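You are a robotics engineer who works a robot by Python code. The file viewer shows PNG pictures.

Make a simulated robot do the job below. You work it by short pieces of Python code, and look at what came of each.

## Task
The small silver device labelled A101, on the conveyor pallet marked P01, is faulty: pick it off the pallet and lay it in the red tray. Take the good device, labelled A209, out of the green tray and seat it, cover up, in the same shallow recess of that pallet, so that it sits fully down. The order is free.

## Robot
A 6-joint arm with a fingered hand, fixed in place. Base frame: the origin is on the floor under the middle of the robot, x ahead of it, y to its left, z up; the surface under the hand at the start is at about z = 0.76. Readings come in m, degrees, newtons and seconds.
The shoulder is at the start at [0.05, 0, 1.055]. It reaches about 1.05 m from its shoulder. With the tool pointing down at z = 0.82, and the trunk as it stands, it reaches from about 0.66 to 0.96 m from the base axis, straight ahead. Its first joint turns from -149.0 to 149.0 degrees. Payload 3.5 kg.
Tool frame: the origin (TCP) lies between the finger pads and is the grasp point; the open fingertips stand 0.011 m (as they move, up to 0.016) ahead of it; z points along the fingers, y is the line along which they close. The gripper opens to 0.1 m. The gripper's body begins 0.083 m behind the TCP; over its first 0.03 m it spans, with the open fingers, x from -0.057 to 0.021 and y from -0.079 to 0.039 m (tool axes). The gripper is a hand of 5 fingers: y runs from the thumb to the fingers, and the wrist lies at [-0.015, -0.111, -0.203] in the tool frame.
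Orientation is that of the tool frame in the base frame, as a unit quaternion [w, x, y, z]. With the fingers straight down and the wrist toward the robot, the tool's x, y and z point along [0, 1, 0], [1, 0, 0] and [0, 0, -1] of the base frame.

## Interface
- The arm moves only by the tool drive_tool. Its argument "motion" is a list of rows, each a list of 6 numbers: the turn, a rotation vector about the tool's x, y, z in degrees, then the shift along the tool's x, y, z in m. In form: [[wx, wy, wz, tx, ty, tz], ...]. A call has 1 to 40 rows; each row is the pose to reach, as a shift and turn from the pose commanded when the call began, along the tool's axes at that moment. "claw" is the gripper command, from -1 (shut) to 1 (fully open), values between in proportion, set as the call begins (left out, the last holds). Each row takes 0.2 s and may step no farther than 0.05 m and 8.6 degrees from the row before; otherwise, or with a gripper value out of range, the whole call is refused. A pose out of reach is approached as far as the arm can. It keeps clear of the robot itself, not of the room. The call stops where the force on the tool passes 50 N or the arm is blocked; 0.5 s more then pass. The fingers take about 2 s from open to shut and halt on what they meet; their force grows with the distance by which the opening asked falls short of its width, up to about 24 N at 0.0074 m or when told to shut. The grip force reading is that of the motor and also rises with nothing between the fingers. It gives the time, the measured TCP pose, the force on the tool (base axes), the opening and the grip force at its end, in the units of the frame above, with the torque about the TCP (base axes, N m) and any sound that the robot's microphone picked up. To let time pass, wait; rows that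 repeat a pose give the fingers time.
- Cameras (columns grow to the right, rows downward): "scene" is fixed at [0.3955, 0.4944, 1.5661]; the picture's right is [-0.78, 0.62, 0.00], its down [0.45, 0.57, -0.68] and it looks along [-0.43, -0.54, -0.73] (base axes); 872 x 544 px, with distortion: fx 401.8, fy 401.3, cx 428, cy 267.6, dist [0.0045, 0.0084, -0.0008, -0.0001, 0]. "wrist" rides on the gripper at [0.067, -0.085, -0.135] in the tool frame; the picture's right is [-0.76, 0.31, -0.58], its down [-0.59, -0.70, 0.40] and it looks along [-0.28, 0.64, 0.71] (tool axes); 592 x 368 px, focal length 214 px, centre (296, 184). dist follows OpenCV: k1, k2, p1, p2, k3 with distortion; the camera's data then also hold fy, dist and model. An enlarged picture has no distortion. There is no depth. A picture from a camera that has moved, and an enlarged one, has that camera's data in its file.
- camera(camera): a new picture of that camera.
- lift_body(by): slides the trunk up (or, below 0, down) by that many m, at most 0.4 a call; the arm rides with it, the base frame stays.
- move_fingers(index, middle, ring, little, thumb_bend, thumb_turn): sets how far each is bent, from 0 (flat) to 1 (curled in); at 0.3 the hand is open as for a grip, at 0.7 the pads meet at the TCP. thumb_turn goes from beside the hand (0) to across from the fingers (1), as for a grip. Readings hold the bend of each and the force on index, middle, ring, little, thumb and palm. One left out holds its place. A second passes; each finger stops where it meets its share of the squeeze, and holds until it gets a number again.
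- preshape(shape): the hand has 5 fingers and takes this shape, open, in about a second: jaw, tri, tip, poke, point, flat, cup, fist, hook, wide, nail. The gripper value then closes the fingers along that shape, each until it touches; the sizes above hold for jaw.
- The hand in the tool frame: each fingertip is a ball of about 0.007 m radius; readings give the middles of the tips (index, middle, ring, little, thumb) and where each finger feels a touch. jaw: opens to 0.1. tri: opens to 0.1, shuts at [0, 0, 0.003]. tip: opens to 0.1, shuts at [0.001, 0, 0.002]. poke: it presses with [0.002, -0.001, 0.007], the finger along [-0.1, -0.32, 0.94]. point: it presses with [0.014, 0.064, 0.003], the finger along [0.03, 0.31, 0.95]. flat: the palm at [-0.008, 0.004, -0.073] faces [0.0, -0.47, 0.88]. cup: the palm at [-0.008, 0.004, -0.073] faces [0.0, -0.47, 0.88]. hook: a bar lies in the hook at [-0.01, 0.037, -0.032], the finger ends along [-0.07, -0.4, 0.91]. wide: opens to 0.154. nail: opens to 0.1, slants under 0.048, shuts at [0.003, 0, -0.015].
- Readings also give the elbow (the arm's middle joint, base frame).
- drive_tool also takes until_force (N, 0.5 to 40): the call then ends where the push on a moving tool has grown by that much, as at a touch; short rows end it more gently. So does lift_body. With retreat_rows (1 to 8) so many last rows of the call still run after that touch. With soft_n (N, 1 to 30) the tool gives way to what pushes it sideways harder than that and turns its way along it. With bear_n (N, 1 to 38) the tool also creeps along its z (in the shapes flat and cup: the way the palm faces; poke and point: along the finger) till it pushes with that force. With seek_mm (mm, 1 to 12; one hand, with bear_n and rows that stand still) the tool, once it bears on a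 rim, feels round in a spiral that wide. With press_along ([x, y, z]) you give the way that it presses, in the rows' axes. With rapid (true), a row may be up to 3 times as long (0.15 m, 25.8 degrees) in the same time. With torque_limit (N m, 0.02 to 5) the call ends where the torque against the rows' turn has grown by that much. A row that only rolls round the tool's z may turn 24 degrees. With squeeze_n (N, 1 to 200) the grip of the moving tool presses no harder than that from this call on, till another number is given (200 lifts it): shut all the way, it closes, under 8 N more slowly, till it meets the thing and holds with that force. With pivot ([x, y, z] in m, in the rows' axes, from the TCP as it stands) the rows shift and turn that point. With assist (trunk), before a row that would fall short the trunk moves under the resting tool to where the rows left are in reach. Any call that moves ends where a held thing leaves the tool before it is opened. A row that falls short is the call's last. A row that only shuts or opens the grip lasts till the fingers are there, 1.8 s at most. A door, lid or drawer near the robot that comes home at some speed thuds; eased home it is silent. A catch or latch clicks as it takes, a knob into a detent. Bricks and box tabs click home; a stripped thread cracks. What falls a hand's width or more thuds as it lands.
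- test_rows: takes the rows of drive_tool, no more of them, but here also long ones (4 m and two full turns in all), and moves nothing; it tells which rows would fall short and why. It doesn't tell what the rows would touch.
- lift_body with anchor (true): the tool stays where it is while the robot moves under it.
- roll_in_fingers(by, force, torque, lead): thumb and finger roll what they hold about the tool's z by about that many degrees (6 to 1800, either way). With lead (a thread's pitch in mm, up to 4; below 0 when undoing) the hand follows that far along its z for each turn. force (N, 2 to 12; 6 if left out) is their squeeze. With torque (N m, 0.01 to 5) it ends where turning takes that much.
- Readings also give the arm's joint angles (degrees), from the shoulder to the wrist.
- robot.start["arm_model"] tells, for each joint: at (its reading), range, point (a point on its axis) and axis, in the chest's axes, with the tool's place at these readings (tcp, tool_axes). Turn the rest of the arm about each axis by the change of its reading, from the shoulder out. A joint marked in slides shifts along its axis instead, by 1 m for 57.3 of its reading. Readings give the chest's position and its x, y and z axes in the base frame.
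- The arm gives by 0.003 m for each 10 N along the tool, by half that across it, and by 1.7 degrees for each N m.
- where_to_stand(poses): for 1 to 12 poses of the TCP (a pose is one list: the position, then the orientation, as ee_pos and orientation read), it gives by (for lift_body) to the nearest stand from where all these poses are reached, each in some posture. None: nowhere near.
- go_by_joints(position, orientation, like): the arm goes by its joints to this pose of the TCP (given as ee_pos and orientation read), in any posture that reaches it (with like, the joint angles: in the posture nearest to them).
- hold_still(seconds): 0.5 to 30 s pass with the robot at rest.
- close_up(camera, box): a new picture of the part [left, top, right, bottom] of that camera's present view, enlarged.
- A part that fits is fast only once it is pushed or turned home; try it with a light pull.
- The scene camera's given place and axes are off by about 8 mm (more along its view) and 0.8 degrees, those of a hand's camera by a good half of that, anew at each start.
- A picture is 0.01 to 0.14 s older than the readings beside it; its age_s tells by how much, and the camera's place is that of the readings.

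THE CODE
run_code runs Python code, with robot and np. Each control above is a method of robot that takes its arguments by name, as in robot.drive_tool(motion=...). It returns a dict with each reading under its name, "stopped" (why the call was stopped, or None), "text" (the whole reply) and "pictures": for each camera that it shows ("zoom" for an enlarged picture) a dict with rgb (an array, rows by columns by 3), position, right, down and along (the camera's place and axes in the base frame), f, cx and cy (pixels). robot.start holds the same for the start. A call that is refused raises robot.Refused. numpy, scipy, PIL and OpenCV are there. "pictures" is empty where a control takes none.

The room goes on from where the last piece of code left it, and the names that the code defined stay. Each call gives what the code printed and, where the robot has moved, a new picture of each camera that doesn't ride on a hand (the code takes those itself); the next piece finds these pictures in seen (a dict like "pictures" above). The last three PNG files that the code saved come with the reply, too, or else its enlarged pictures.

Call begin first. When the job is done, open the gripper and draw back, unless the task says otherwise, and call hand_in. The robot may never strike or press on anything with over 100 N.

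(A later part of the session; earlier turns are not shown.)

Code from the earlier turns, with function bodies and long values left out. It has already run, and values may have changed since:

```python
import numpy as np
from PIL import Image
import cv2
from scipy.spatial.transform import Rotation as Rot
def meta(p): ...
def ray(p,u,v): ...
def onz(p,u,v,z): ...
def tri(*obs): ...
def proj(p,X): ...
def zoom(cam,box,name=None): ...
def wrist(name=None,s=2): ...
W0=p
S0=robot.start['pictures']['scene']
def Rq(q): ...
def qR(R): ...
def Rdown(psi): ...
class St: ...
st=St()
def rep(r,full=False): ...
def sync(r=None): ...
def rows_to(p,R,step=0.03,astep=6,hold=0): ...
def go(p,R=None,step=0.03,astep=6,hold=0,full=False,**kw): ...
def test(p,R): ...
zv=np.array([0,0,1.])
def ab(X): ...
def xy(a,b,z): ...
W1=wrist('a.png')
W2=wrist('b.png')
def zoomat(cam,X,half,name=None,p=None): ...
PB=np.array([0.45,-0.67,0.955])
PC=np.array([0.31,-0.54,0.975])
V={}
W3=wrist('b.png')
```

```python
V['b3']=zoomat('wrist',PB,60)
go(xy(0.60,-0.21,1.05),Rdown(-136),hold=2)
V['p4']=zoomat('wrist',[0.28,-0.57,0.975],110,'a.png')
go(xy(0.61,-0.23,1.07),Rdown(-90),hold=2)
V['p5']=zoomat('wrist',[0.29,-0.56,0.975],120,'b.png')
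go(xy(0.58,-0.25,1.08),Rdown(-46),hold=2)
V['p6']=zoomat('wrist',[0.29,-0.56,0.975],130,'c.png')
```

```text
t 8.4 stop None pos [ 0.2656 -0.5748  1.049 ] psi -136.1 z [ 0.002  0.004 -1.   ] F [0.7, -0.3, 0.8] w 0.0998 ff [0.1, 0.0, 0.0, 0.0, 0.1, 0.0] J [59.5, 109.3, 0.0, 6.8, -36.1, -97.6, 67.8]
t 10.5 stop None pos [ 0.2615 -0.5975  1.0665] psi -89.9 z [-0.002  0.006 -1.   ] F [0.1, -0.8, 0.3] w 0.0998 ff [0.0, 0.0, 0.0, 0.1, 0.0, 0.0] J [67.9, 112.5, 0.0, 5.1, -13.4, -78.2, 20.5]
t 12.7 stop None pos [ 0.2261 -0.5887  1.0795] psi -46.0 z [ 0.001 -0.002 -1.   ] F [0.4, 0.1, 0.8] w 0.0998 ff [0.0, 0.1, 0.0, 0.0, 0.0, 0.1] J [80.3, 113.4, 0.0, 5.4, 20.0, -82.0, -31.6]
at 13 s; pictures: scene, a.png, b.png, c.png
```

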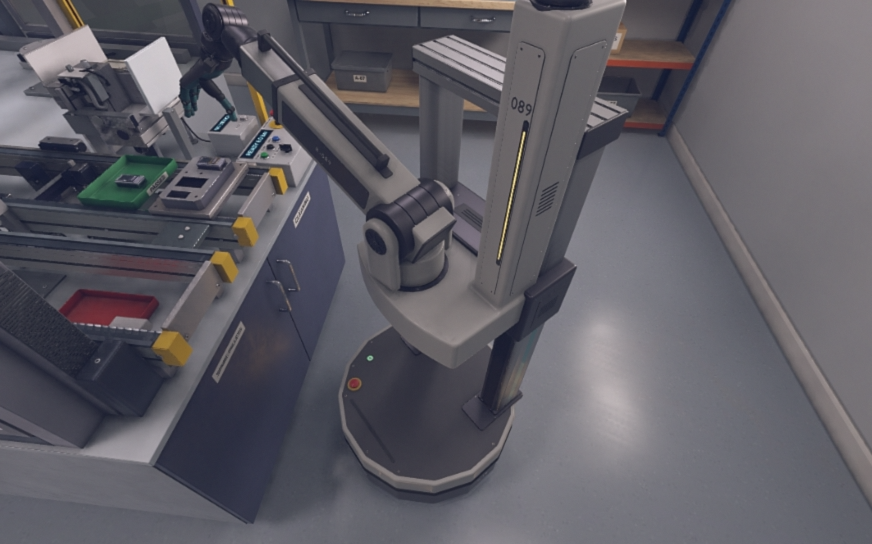

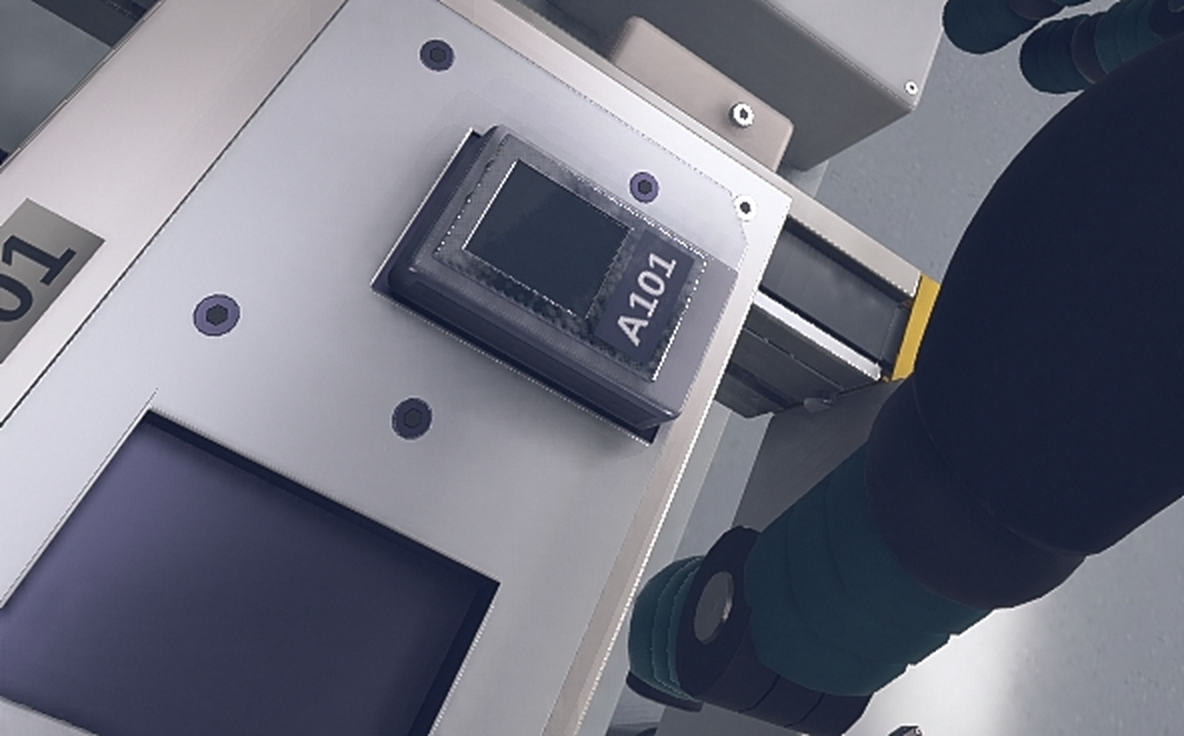

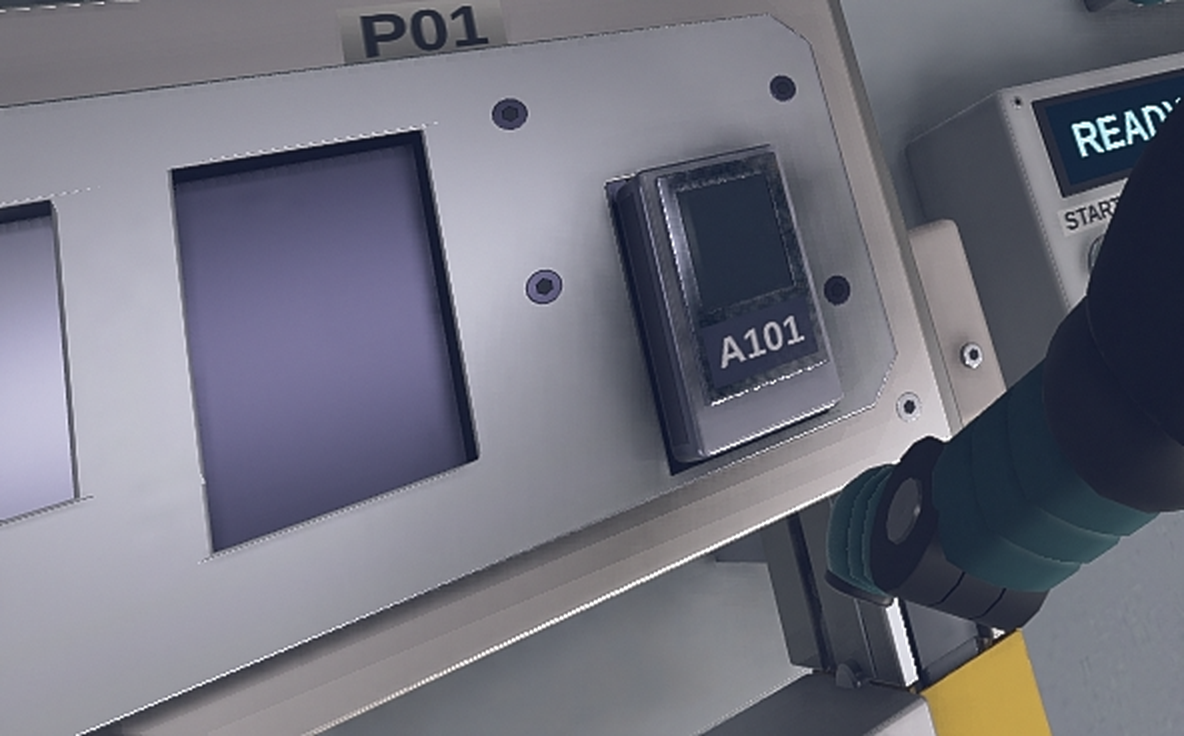

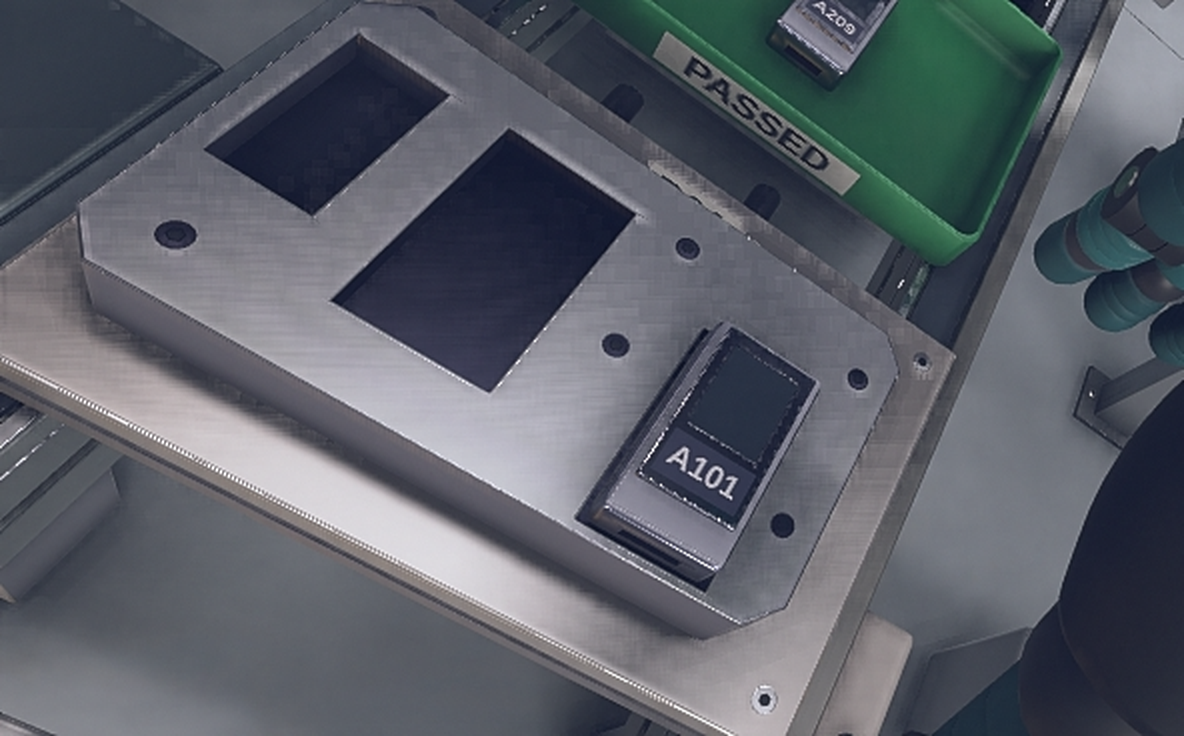

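```python
from scipy.optimize import least_squares
OB={
's1':dict(p2=(587,143),p3=(420,184),p4=(216,315),p5=(509,114),p6=(687,248)),
's2':dict(p2=(634,277),p3=(552,260),p4=(411,418),p5=(544,286),p6=(615,345)),
's3':dict(p2=(789,100),p3=(566,13),p4=(436,55),p5=(782,88),p6=(857,379)),
's4':dict(p2=(852,266),p3=(716,111),p4=(644,187),p5=(836,290),p6=(782,525)),
's5':dict(p2=(317,559),p3=(477,680),p6=(175,234)),
's6':dict(p2=(912,364),p3=(797,135),p4=(745,207),p5=(908,406),p6=(764,699)),
'q1':dict(p2=(370,208),p3=(268,397),p5=(171,169),p6=(511,128)),
'q2':dict(p2=(528,162),p3=(381,242),p4=(149,408),p5=(423,128),p6=(636,214)),
'q3':dict(p2=(610,407),p3=(614,373),p4=(500,583),p5=(479,459),p6=(490,392)),
'q4':dict(p2=(454,476),p3=(533,528),p5=(212,554),p6=(332,299)),
'r1':dict(p2=(667,191),p3=(524,171),p4=(371,287),p5=(605,182)),
'r4':dict(p2=(749,415),p3=(722,289),p4=(651,444),p5=(671,475),p6=(577,518)),
'c1':dict(p2=(732,194),p3=(589,143),p4=(464,248),p5=(677,191),p6=(729,343)),
'c2':dict(p2=(796,175),p3=(626,85),p4=(519,161),p5=(764,174),p6=(799,380)),
'c3':dict(p2=(826,261),p3=(704,134),p4=(632,228),p5=(794,284),p6=(757,465)),
'c4':dict(p2=(763,287),p3=(673,193),p4=(587,317),p5=(703,310),p6=(686,424)),
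}
def corr(p,c):
    M=np.array([p['right'],p['down'],p['along']]).T
    U,_,Vt=np.linalg.svd(M);M=U@Vt
    M2=M@Rot.from_rotvec(c[:3]).as_matrix()
    q=dict(p);q['position']=np.array(p['position'])+M@c[3:6];q['right'],q['down'],q['along']=M2.T
    return q
def bundle(OB,sig_p=0.0004,sig_r=0.001):
    names=list(OB);views=sorted({v for n in names for v in OB[n]})
    X0=[tri(*[(V[v],u/2,w/2) for v,(u,w) in OB[n].items()])[0] for n in names]
    def unpack(x):
        c=x[:6];e=x[6:6+6*len(views)].reshape(-1,6);X=x[6+6*len(views):].reshape(-1,3);return c,e,X
    def res(x):
        c,e,X=unpack(x);cams={v:corr(V[v],c+e[i]) for i,v in enumerate(views)}
        r=[]
        for n,P in zip(names,X):
            for v,uv in OB[n].items(): r+=list((proj(cams[v],P)*2-uv)/1.0)
        return np.r_[r,c[:3]/0.008,c[3:]/0.004,(e[:,:3]/sig_r).ravel(),(e[:,3:]/sig_p).ravel()]
    s=least_squares(res,np.r_[np.zeros(6+6*len(views)),np.ravel(X0)],loss='soft_l1',x_scale=0.001)
    c,e,X=unpack(s.x);nr=sum(2*len(OB[n]) for n in names)
    cov=np.linalg.inv(s.jac.T@s.jac);sd=np.sqrt(np.diag(cov))
    print('rms',np.sqrt(np.mean(s.fun[:nr]**2)),'c deg',np.degrees(c[:3]),'mm',c[3:]*1000,'sd',np.degrees(sd[:3]),sd[3:6]*1000,'pt sd',sd[-3:]*1000)
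    print('e',dict(zip(views,(e*1000).round(1).tolist())))
    return c,dict(zip(views,e)),dict(zip(names,X))
C,E,L=bundle(OB)
for n in L: print(n,L[n],ab(L[n]))
```

```text
rms 1.06358803550731 c deg [ 0.181  -0.1192  0.0685] mm [-1.0911  0.8924 -1.2178] sd [0.1809 0.1947 0.2961] [2.5823 1.8709 3.1346] pt sd [0.5434 0.5095 4.4623]
e {'p2': [0.0, -0.1, -0.0, 0.0, 0.0, 0.1], 'p3': [-0.7, -0.2, 0.6, -0.1, -0.0, -0.3], 'p4': [0.7, 0.2, -0.4, 0.2, -0.2, 0.1], 'p5': [0.2, -0.1, -0.8, -0.1, 0.2, -0.0], 'p6': [-0.2, 0.2, 0.6, -0.0, -0.0, 0.1]}
s1 [ 0.3342 -0.602   0.9466] [ 0.6652 -0.1778  0.9466]
s2 [ 0.3058 -0.5741  0.9462] [ 0.6254 -0.1789  0.9462]
s3 [ 0.2837 -0.6461  0.9462] [ 0.6618 -0.2447  0.9462]
s4 [ 0.2446 -0.6076  0.946 ] [ 0.607  -0.2461  0.946 ]
s5 [ 0.3463 -0.4832  0.9468] [ 0.5882 -0.0866  0.9468]
s6 [ 0.1999 -0.6016  0.9157] [ 0.5716 -0.2741  0.9157]
q1 [ 0.3761 -0.5594  0.9466] [ 0.6636 -0.118   0.9466]
q2 [ 0.3464 -0.5892  0.9468] [ 0.6645 -0.1601  0.9468]
q3 [ 0.2972 -0.5403  0.9465] [ 0.5951 -0.1615  0.9465]
q4 [ 0.3267 -0.5102  0.947 ] [ 0.594  -0.1194  0.947 ]
r1 [ 0.3079 -0.5999  0.9479] [ 0.6454 -0.1953  0.9479]
r4 [ 0.2603 -0.5537  0.9469] [ 0.5791 -0.1974  0.9469]
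c1 [ 0.2953 -0.6001  0.9656] [ 0.6368 -0.2045  0.9656]
c2 [ 0.2807 -0.6143  0.9669] [ 0.6369 -0.2248  0.9669]
c3 [ 0.2603 -0.5967  0.9641] [ 0.61   -0.2272  0.9641]
c4 [ 0.2753 -0.5814  0.964 ] [ 0.6094 -0.2059  0.964 ]
at 13 s; pictures: none, as the robot has not moved
```

```python
TH=-44.8
av=np.array([np.cos(np.radians(TH)),np.sin(np.radians(TH)),0]); bv=np.array([-av[1],av[0],0])
def cam(k):
    return corr(V[k],C+E.get(k,np.zeros(6)))
for n in L: print(n,ab(L[n]))
def rect(p,a0,b0,z,half=0.05,n=500,grid=True):
    # image: up = +a, right = -b
    s=(np.arange(n)+0.5)/n*2*half-half
    B,A=np.meshgrid(b0-s,a0-s)
    X=A[...,None]*av+B[...,None]*bv+z*zv
    d=X-p['position'];zz=d@p['along']
    u=p['cx']+p['f']*(d@p['right'])/zz-0.5;v=p['cy']+p['f']*(d@p['down'])/zz-0.5
    im=cv2.remap(p['rgb'],u.astype(np.float32),v.astype(np.float32),cv2.INTER_CUBIC)
    im=np.clip(255*(im/255.)**0.7,0,255).astype(np.uint8).copy()
    if grid:
        for t in np.arange(np.ceil((a0-half)*100),np.floor((a0+half)*100)+1):
            y=int(round((a0+half-t/100)/(2*half)*n-0.5));cv2.line(im,(0,y),(12,y),(255,255,0),1);cv2.putText(im,'%d'%(t*10),(14,y+4),0,0.35,(255,255,0),1)
        for t in np.arange(np.ceil((b0-half)*100),np.floor((b0+half)*100)+1):
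            x=int(round((b0+half-t/100)/(2*half)*n-0.5));cv2.line(im,(x,0),(x,12),(255,255,0),1);cv2.putText(im,'%d'%(t*10),(x-16,24),0,0.35,(255,255,0),1)
    return im
ZP=0.9466
Image.fromarray(np.hstack([rect(cam(k),0.61,-0.23,ZP) for k in ('p4','p5','p6')])).save('a.png')
Image.fromarray(np.hstack([rect(cam(k),0.61,-0.23,0.965) for k in ('p4','p5','p6')])).save('b.png')
Image.fromarray(np.hstack([np.array(Image.fromarray(V[k]['rgb']).resize((888,552),Image.LANCZOS)) for k in ('b2','b3')])).save('c.png')
```

```text
s1 [ 0.6613 -0.1917  0.9466]
s2 [ 0.6215 -0.1919  0.9462]
s3 [ 0.6565 -0.2585  0.9462]
s4 [ 0.6017 -0.2588  0.946 ]
s5 [ 0.5862 -0.0989  0.9468]
s6 [ 0.5657 -0.286   0.9157]
q1 [ 0.661  -0.1319  0.9466]
q2 [ 0.661  -0.174   0.9468]
q3 [ 0.5916 -0.1739  0.9465]
q4 [ 0.5913 -0.1318  0.947 ]
r1 [ 0.6412 -0.2087  0.9479]
r4 [ 0.5748 -0.2095  0.9469]
c1 [ 0.6324 -0.2178  0.9656]
c2 [ 0.6321 -0.2381  0.9669]
c3 [ 0.6052 -0.2399  0.9641]
c4 [ 0.605  -0.2186  0.964 ]
at 13 s; pictures: a.png, b.png, c.png
```

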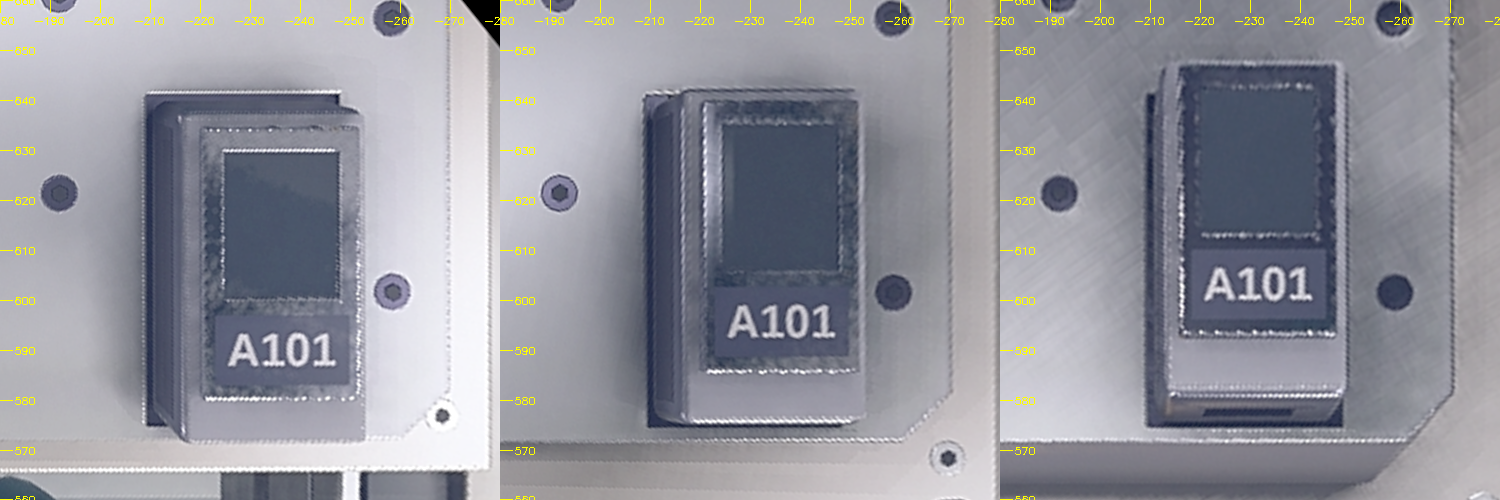

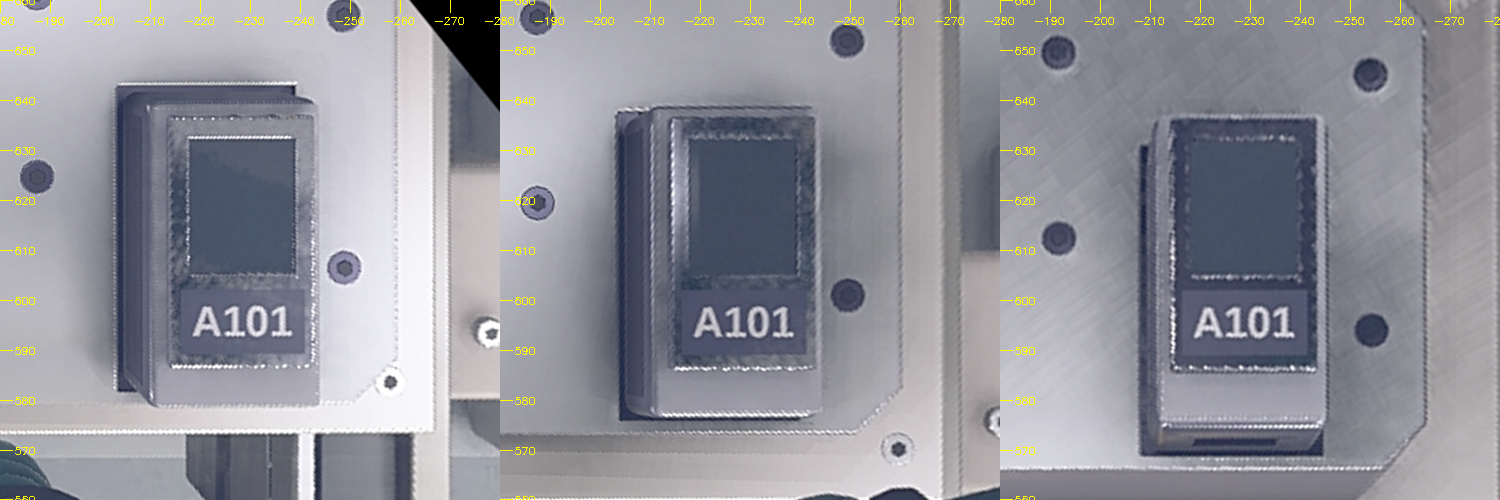

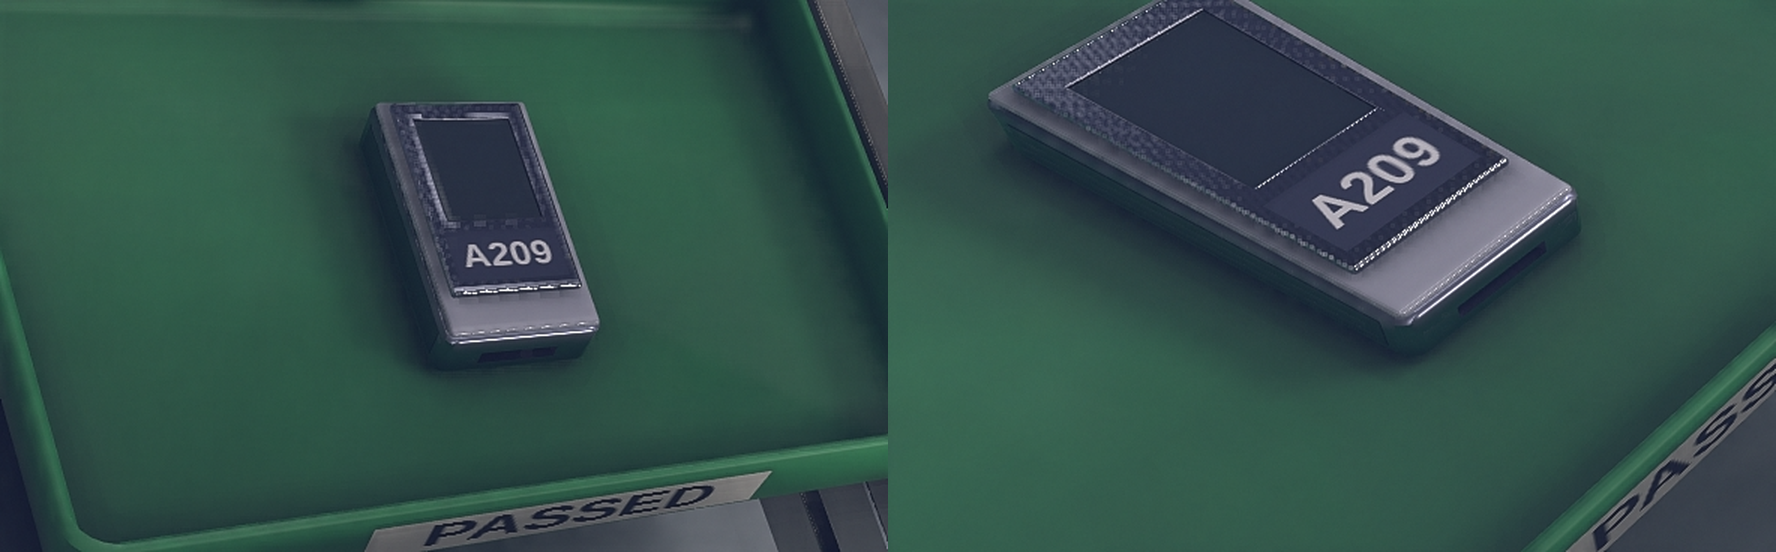

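```python
go(xy(0.58,-0.2,1.14),Rdown(-46))
go(xy(0.62,0.05,1.12),Rdown(-20),hold=2)
W4=wrist('a.png')
go(xy(0.66,0.10,1.08),Rdown(-45),hold=2)
W5=wrist('b.png')
```

```text
t 13.6 stop None pos [ 0.2728 -0.5501  1.1417] psi -46.1 z [-0.004 -0.001 -1.   ] F [-0.6, 0.1, 0.5] w 0.0998 ff [0.0, 0.1, 0.1, 0.0, 0.0, 0.0] J [74.1, 120.2, 0.0, 5.6, 16.2, -86.6, -24.1]
t 16.6 stop None pos [ 0.4775 -0.3973  1.1217] psi -20.2 z [ 0.003  0.002 -1.   ] F [-0.5, -0.9, 0.5] w 0.0998 ff [0.0, 0.0, 0.1, 0.0, 0.0, 0.0] J [49.6, 118.7, 0.0, 4.6, 17.4, -85.6, -25.5]
t 18.2 stop None pos [ 0.5401 -0.3934  1.0798] psi -45.0 z [-0.001  0.002 -1.   ] F [0.2, -0.8, -0.4] w 0.0998 ff [0.0, 0.1, 0.0, 0.1, 0.1, 0.1] J [39.0, 113.8, 0.0, 4.9, -3.7, -77.1, 5.5]
at 18 s; pictures: scene, a.png, b.png
```

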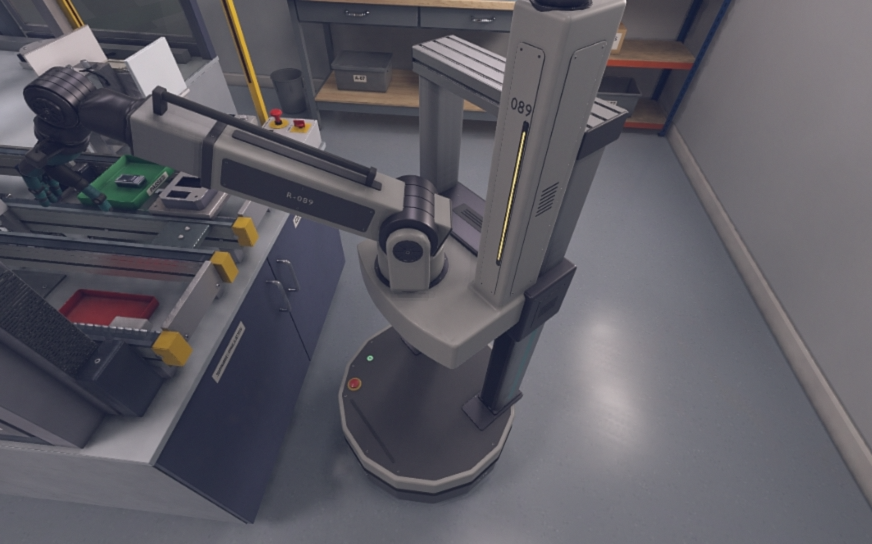

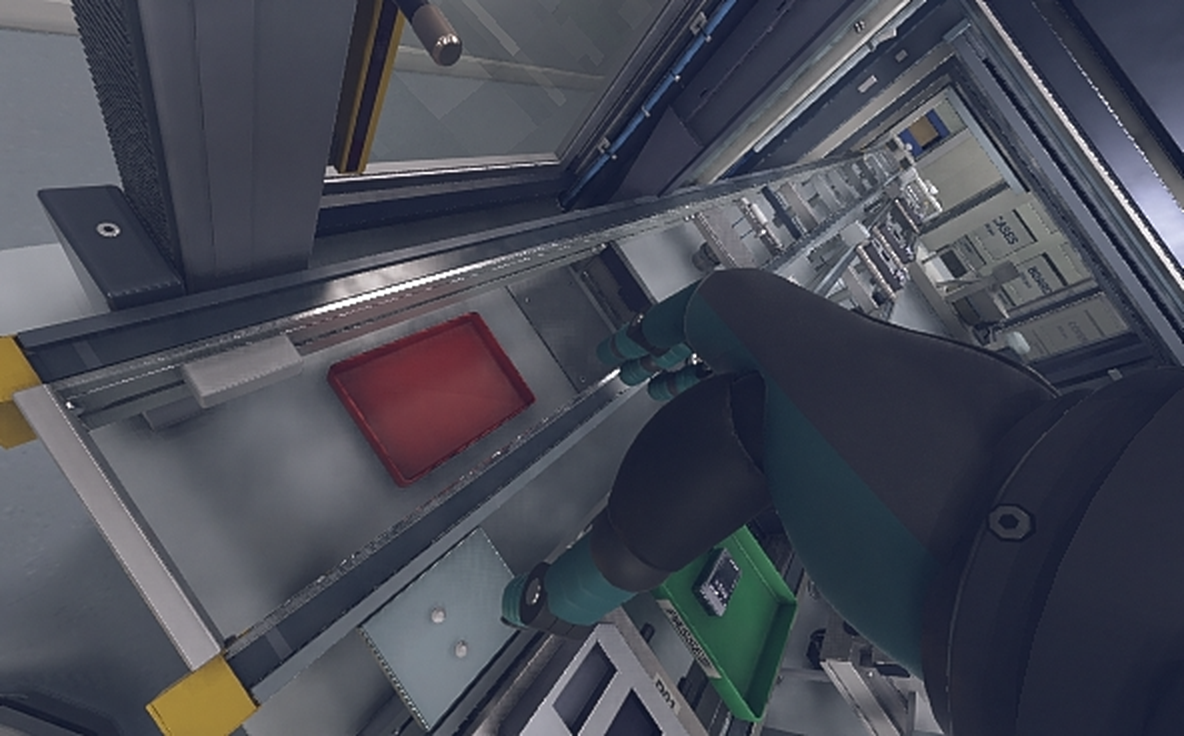

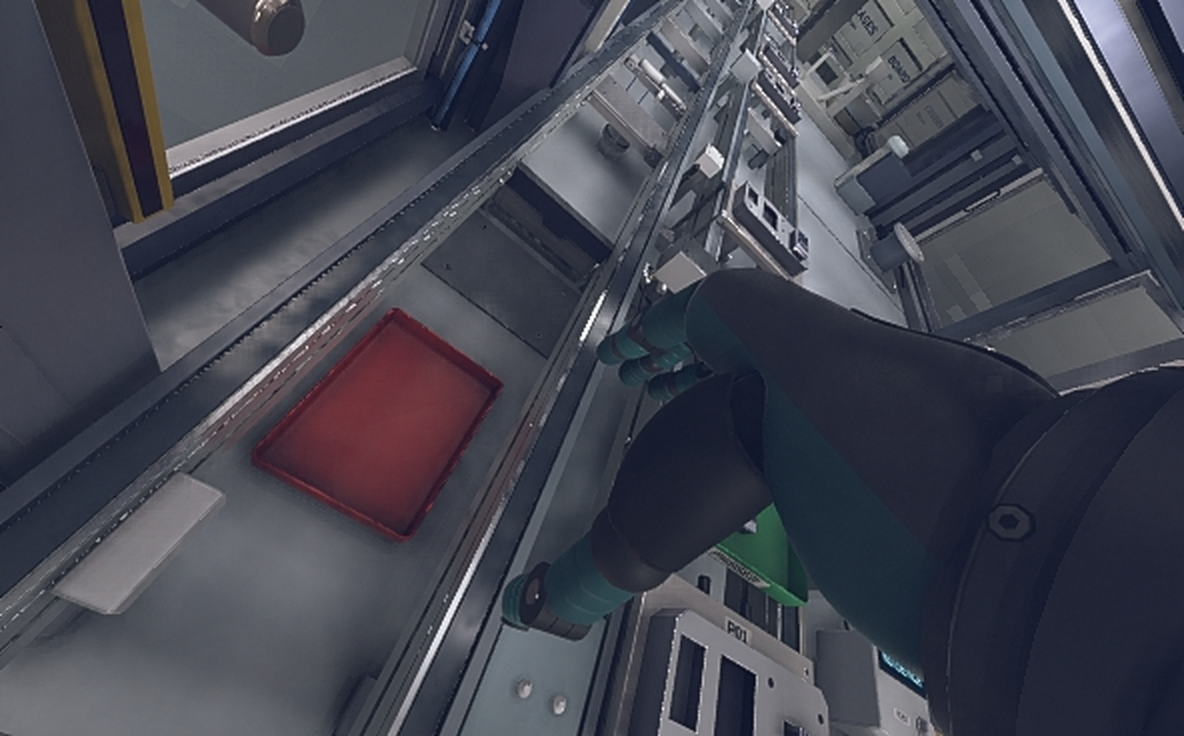

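```python
w0,w1,w2,w3,w4,w5=[corr(w,C) for w in (W0,W1,W2,W3,W4,W5)]
def T(name,*o):
    X,e=tri(*[(p,u/2,v/2) for p,u,v in o]);print(name,ab(X),e);return X
T('red NL',(w0,428,388),(w1,77,286),(w4,328,369),(w5,251,458))
T('red FL',(w0,551,372),(w1,241,195),(w4,476,311),(w5,394,307))
T('red FR',(w0,577,455),(w4,535,400),(w5,504,384))
T('red NR',(w0,451,492),(w4,402,487),(w5,403,542))
T('pin',(w0,581,205),(w4,447,49),(w5,280,26))
T('bracket far inner',(w0,425,372),(w4,302,360),(w5,226,495))
T('bracket near inner',(w0,357,378),(w4,198,396),(w5,113,613))
T('screw1',(w0,458,589),(w1,273,445),(w2,209,630),(w4,437,615),(w5,524,688))
T('crossbar R',(w0,316,551),(w4,220,652))
T('crossbar L',(w0,286,343),(w4,42,385))
T('post',(w0,447,308),(w4,308,268),(w5,161,371))
for z in (0.90,):
    for p in (w4,w5,w1): pass
Image.fromarray(np.hstack([rect(p,0.75,0.15,0.905,half=0.3,n=700) for p in (w0,w4)])).save('a.png')
Image.fromarray(np.hstack([rect(p,0.75,0.15,0.905,half=0.3,n=700) for p in (w5,w1)])).save('b.png')
```

```text
red NL [0.6584 0.2379 0.783 ] [0.0058, 0.0044, 0.0009, 0.0012]
red FL [0.8553 0.2404 0.7821] [0.0033, 0.0017, 0.0008, 0.0024]
red FR [0.8535 0.0954 0.7839] [0.0005, 0.0006, 0.0002]
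red NR [0.662  0.0953 0.757 ] [0.0015, 0.0016, 0.0002]
pin [0.6725 0.2463 1.1325] [0.0015, 0.0008, 0.0009]
bracket far inner [0.6161 0.2183 0.8823] [0.0012, 0.0005, 0.0007]
bracket near inner [0.5501 0.2197 0.8786] [0.0009, 0.0012, 0.0004]
screw1 [ 0.5914 -0.0007  0.9026] [0.0017, 0.0017, 0.0004, 0.0001, 0.0007]
crossbar R [0.4932 0.0672 0.8922] [0.0002, 0.0002]
crossbar L [0.4929 0.2453 0.9093] [0.0003, 0.0003]
post [0.653  0.2871 0.8994] [0.0011, 0.0014, 0.0004]
at 18 s; pictures: a.png, b.png
```

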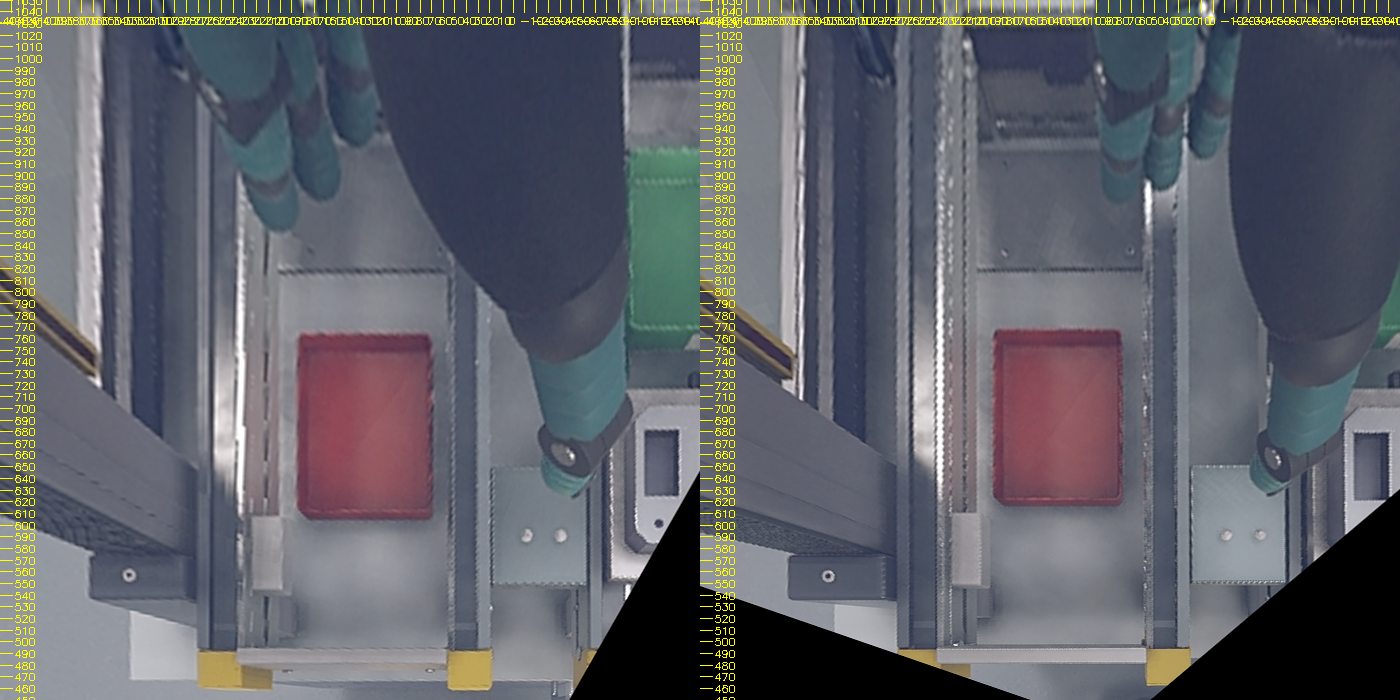

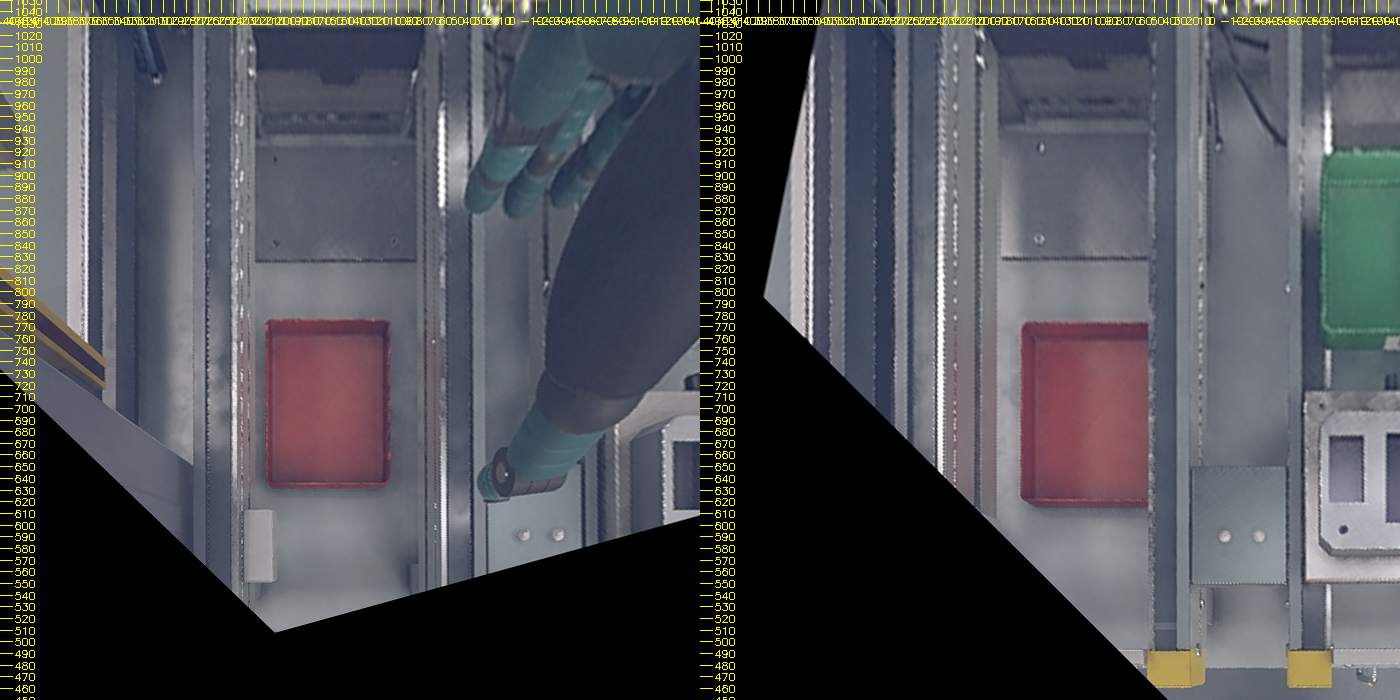

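```python
PSI=TH-90
go(xy(0.62,-0.08,1.10),Rdown(-60))
go(xy(0.608,-0.229,1.06),Rdown(PSI),hold=1)
r=robot.preshape(shape='tri');print(r['text'])
for cl in (0.3,0.0,-0.3,-0.5,0.2):
    r=robot.drive_tool(motion=[[0]*6]*3,claw=cl);print(cl,r['grip_width'],r['fingertips'],r['bend'])
rep(r)
W6=wrist('a.png')
```

```text
t 20.1 stop None pos [ 0.3858 -0.4938  1.0989] psi -60.0 z [ 0.003  0.003 -1.   ] F [0.5, 0.0, -0.5] w 0.0998 ff [0.0, 0.0, 0.0, 0.1, 0.0, 0.0] J [56.4, 116.9, 0.0, 3.7, -2.0, -80.0, 3.2]
t 23.5 stop None pos [ 0.2724 -0.5906  1.0579] psi -134.8 z [ 0.002 -0.001 -1.   ] F [0.1, -0.5, -0.4] w 0.0998 ff [0.1, 0.1, 0.0, 0.0, 0.0, 0.1] J [59.7, 109.6, 0.0, 7.7, -35.9, -97.0, 66.5]
time: 24.4
ee_pos: [0.2725, -0.5906, 1.0579]
orientation: [0.0, 0.925, -0.381, 0.001]
force: [0.6, -0.3, 0.0]
torque: [0.02, 0.0, -0.02]
grip_width: 0.0997
finger_force: 0.1
shape: tri
bend: [0.31, 0.3, 0.92, 0.9, 0.29, 0.98]
finger forces: [0.0, 0.0, 0.0, 0.0, 0.0, 0.1]
fingertips: [[0.0076, 0.0551, -0.0002], [-0.0091, 0.0575, 0.0043], [-0.0252, -0.0153, -0.0381], [-0.0361, -0.013, -0.0398], [-0.0004, -0.0578, 0.0031]]
joint angles: [59.7, 109.6, 0.0, 7.7, -35.9, -97.0, 66.5]
elbow: [0.2944, -0.4193, 1.2289]
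trunk travel left (down, up): [-0.55, 0.16]
chest position: [0.0001, -0.001, 1.0537]
chest axes: [[1.0, 0.0, 0.0013], [0.0, 1.0, 0.0005], [-0.0013, -0.0005, 1.0]]
0.3 0.0666 [[0.0092, 0.0389, 0.0041], [-0.0095, 0.0382, 0.0039], [-0.0227, -0.0171, -0.0404], [-0.0337, -0.0156, -0.0489], [-0.0002, -0.041, 0.0025]] [0.43, 0.44, 0.94, 0.96, 0.44, 0.99]
0.0 0.0503 [[0.0086, 0.0314, 0.0038], [-0.0086, 0.0324, 0.0036], [-0.0227, -0.0171, -0.0404], [-0.0331, -0.0158, -0.0491], [0.0009, -0.0318, 0.0026]] [0.5, 0.51, 0.94, 0.96, 0.5, 1.0]
-0.3 0.0336 [[0.0086, 0.0243, 0.0039], [-0.0097, 0.0233, 0.004], [-0.0231, -0.0159, -0.0413], [-0.0331, -0.0158, -0.0491], [0.0003, -0.0252, 0.0025]] [0.57, 0.56, 0.94, 0.96, 0.57, 1.0]
-0.5 0.0241 [[0.0083, 0.0204, 0.0039], [-0.0087, 0.0192, 0.004], [-0.0228, -0.0169, -0.0411], [-0.0331, -0.0158, -0.0491], [-0.0004, -0.0192, 0.0016]] [0.59, 0.6, 0.94, 0.96, 0.6, 1.0]
0.2 0.0598 [[0.0092, 0.0375, 0.0049], [-0.0095, 0.0373, 0.0042], [-0.0228, -0.0169, -0.0411], [-0.0331, -0.0158, -0.0491], [0.0002, -0.0379, 0.0035]] [0.47, 0.46, 0.94, 0.96, 0.45, 1.0]
t 32.0 stop None pos [ 0.2724 -0.5906  1.0579] psi -134.8 z [ 0.002 -0.001 -1.   ] F [-0.2, 0.4, 0.2] w 0.0598 ff [0.0, 0.1, 0.0, 0.0, 0.0, 0.0] J [59.7, 109.6, 0.0, 7.7, -35.9, -97.0, 66.5]
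at 32 s; pictures: scene, a.png
```

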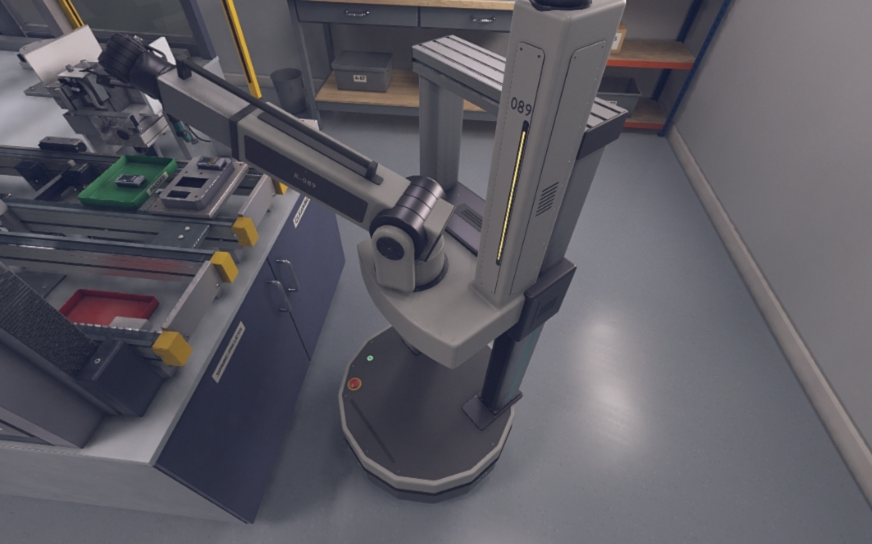

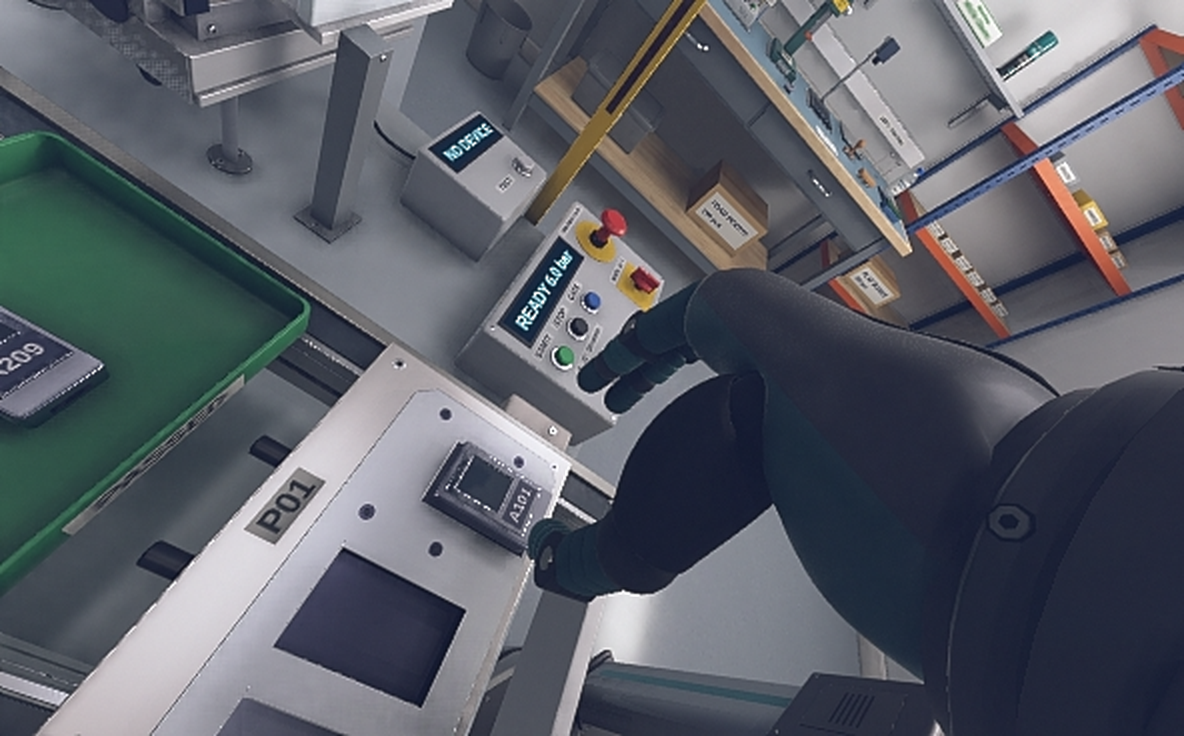

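```python
def fine(p,R=None,tol=0.0005,n=3,**kw):
    R=st.R if R is None else R
    p=np.array(p,float)
    for i in range(n):
        sync()
        e=np.linalg.norm(st.p-p);ea=np.degrees(np.linalg.norm(Rot.from_matrix(st.R.T@R).as_rotvec()))
        if e<tol and ea<0.3: break
        r=robot.drive_tool(motion=rows_to(p,R,0.015,4,1),**kw);st.last=r
        if r['stopped']: print(r['text']);break
    sync();rep(st.last);print('  ab',ab(st.p))
    return st.last
RG=Rdown(PSI)
AR,BR=0.6081,-0.2288
fine(xy(AR,BR,0.99),RG)
V['p7']=zoomat('wrist',xy(AR,BR,0.96),80,'a.png')
zoomat('scene',xy(AR,BR,0.99),50,'b.png')
Image.fromarray(np.hstack([rect(cam('p7'),0.61,-0.23,z) for z in (ZP,0.965)])).save('c.png')
```

```text
t 34.8 stop None pos [ 0.2701 -0.5914  0.9903] psi -134.7 z [ 0. -0. -1.] F [0.1, 0.5, 0.4] w 0.0598 ff [0.1, 0.1, 0.0, 0.0, 0.0, 0.1] J [60.1, 103.5, 0.0, 6.6, -35.4, -91.9, 69.8]
  ab [ 0.6084 -0.2293  0.9903]
at 35 s; pictures: scene, a.png, b.png, c.png
```

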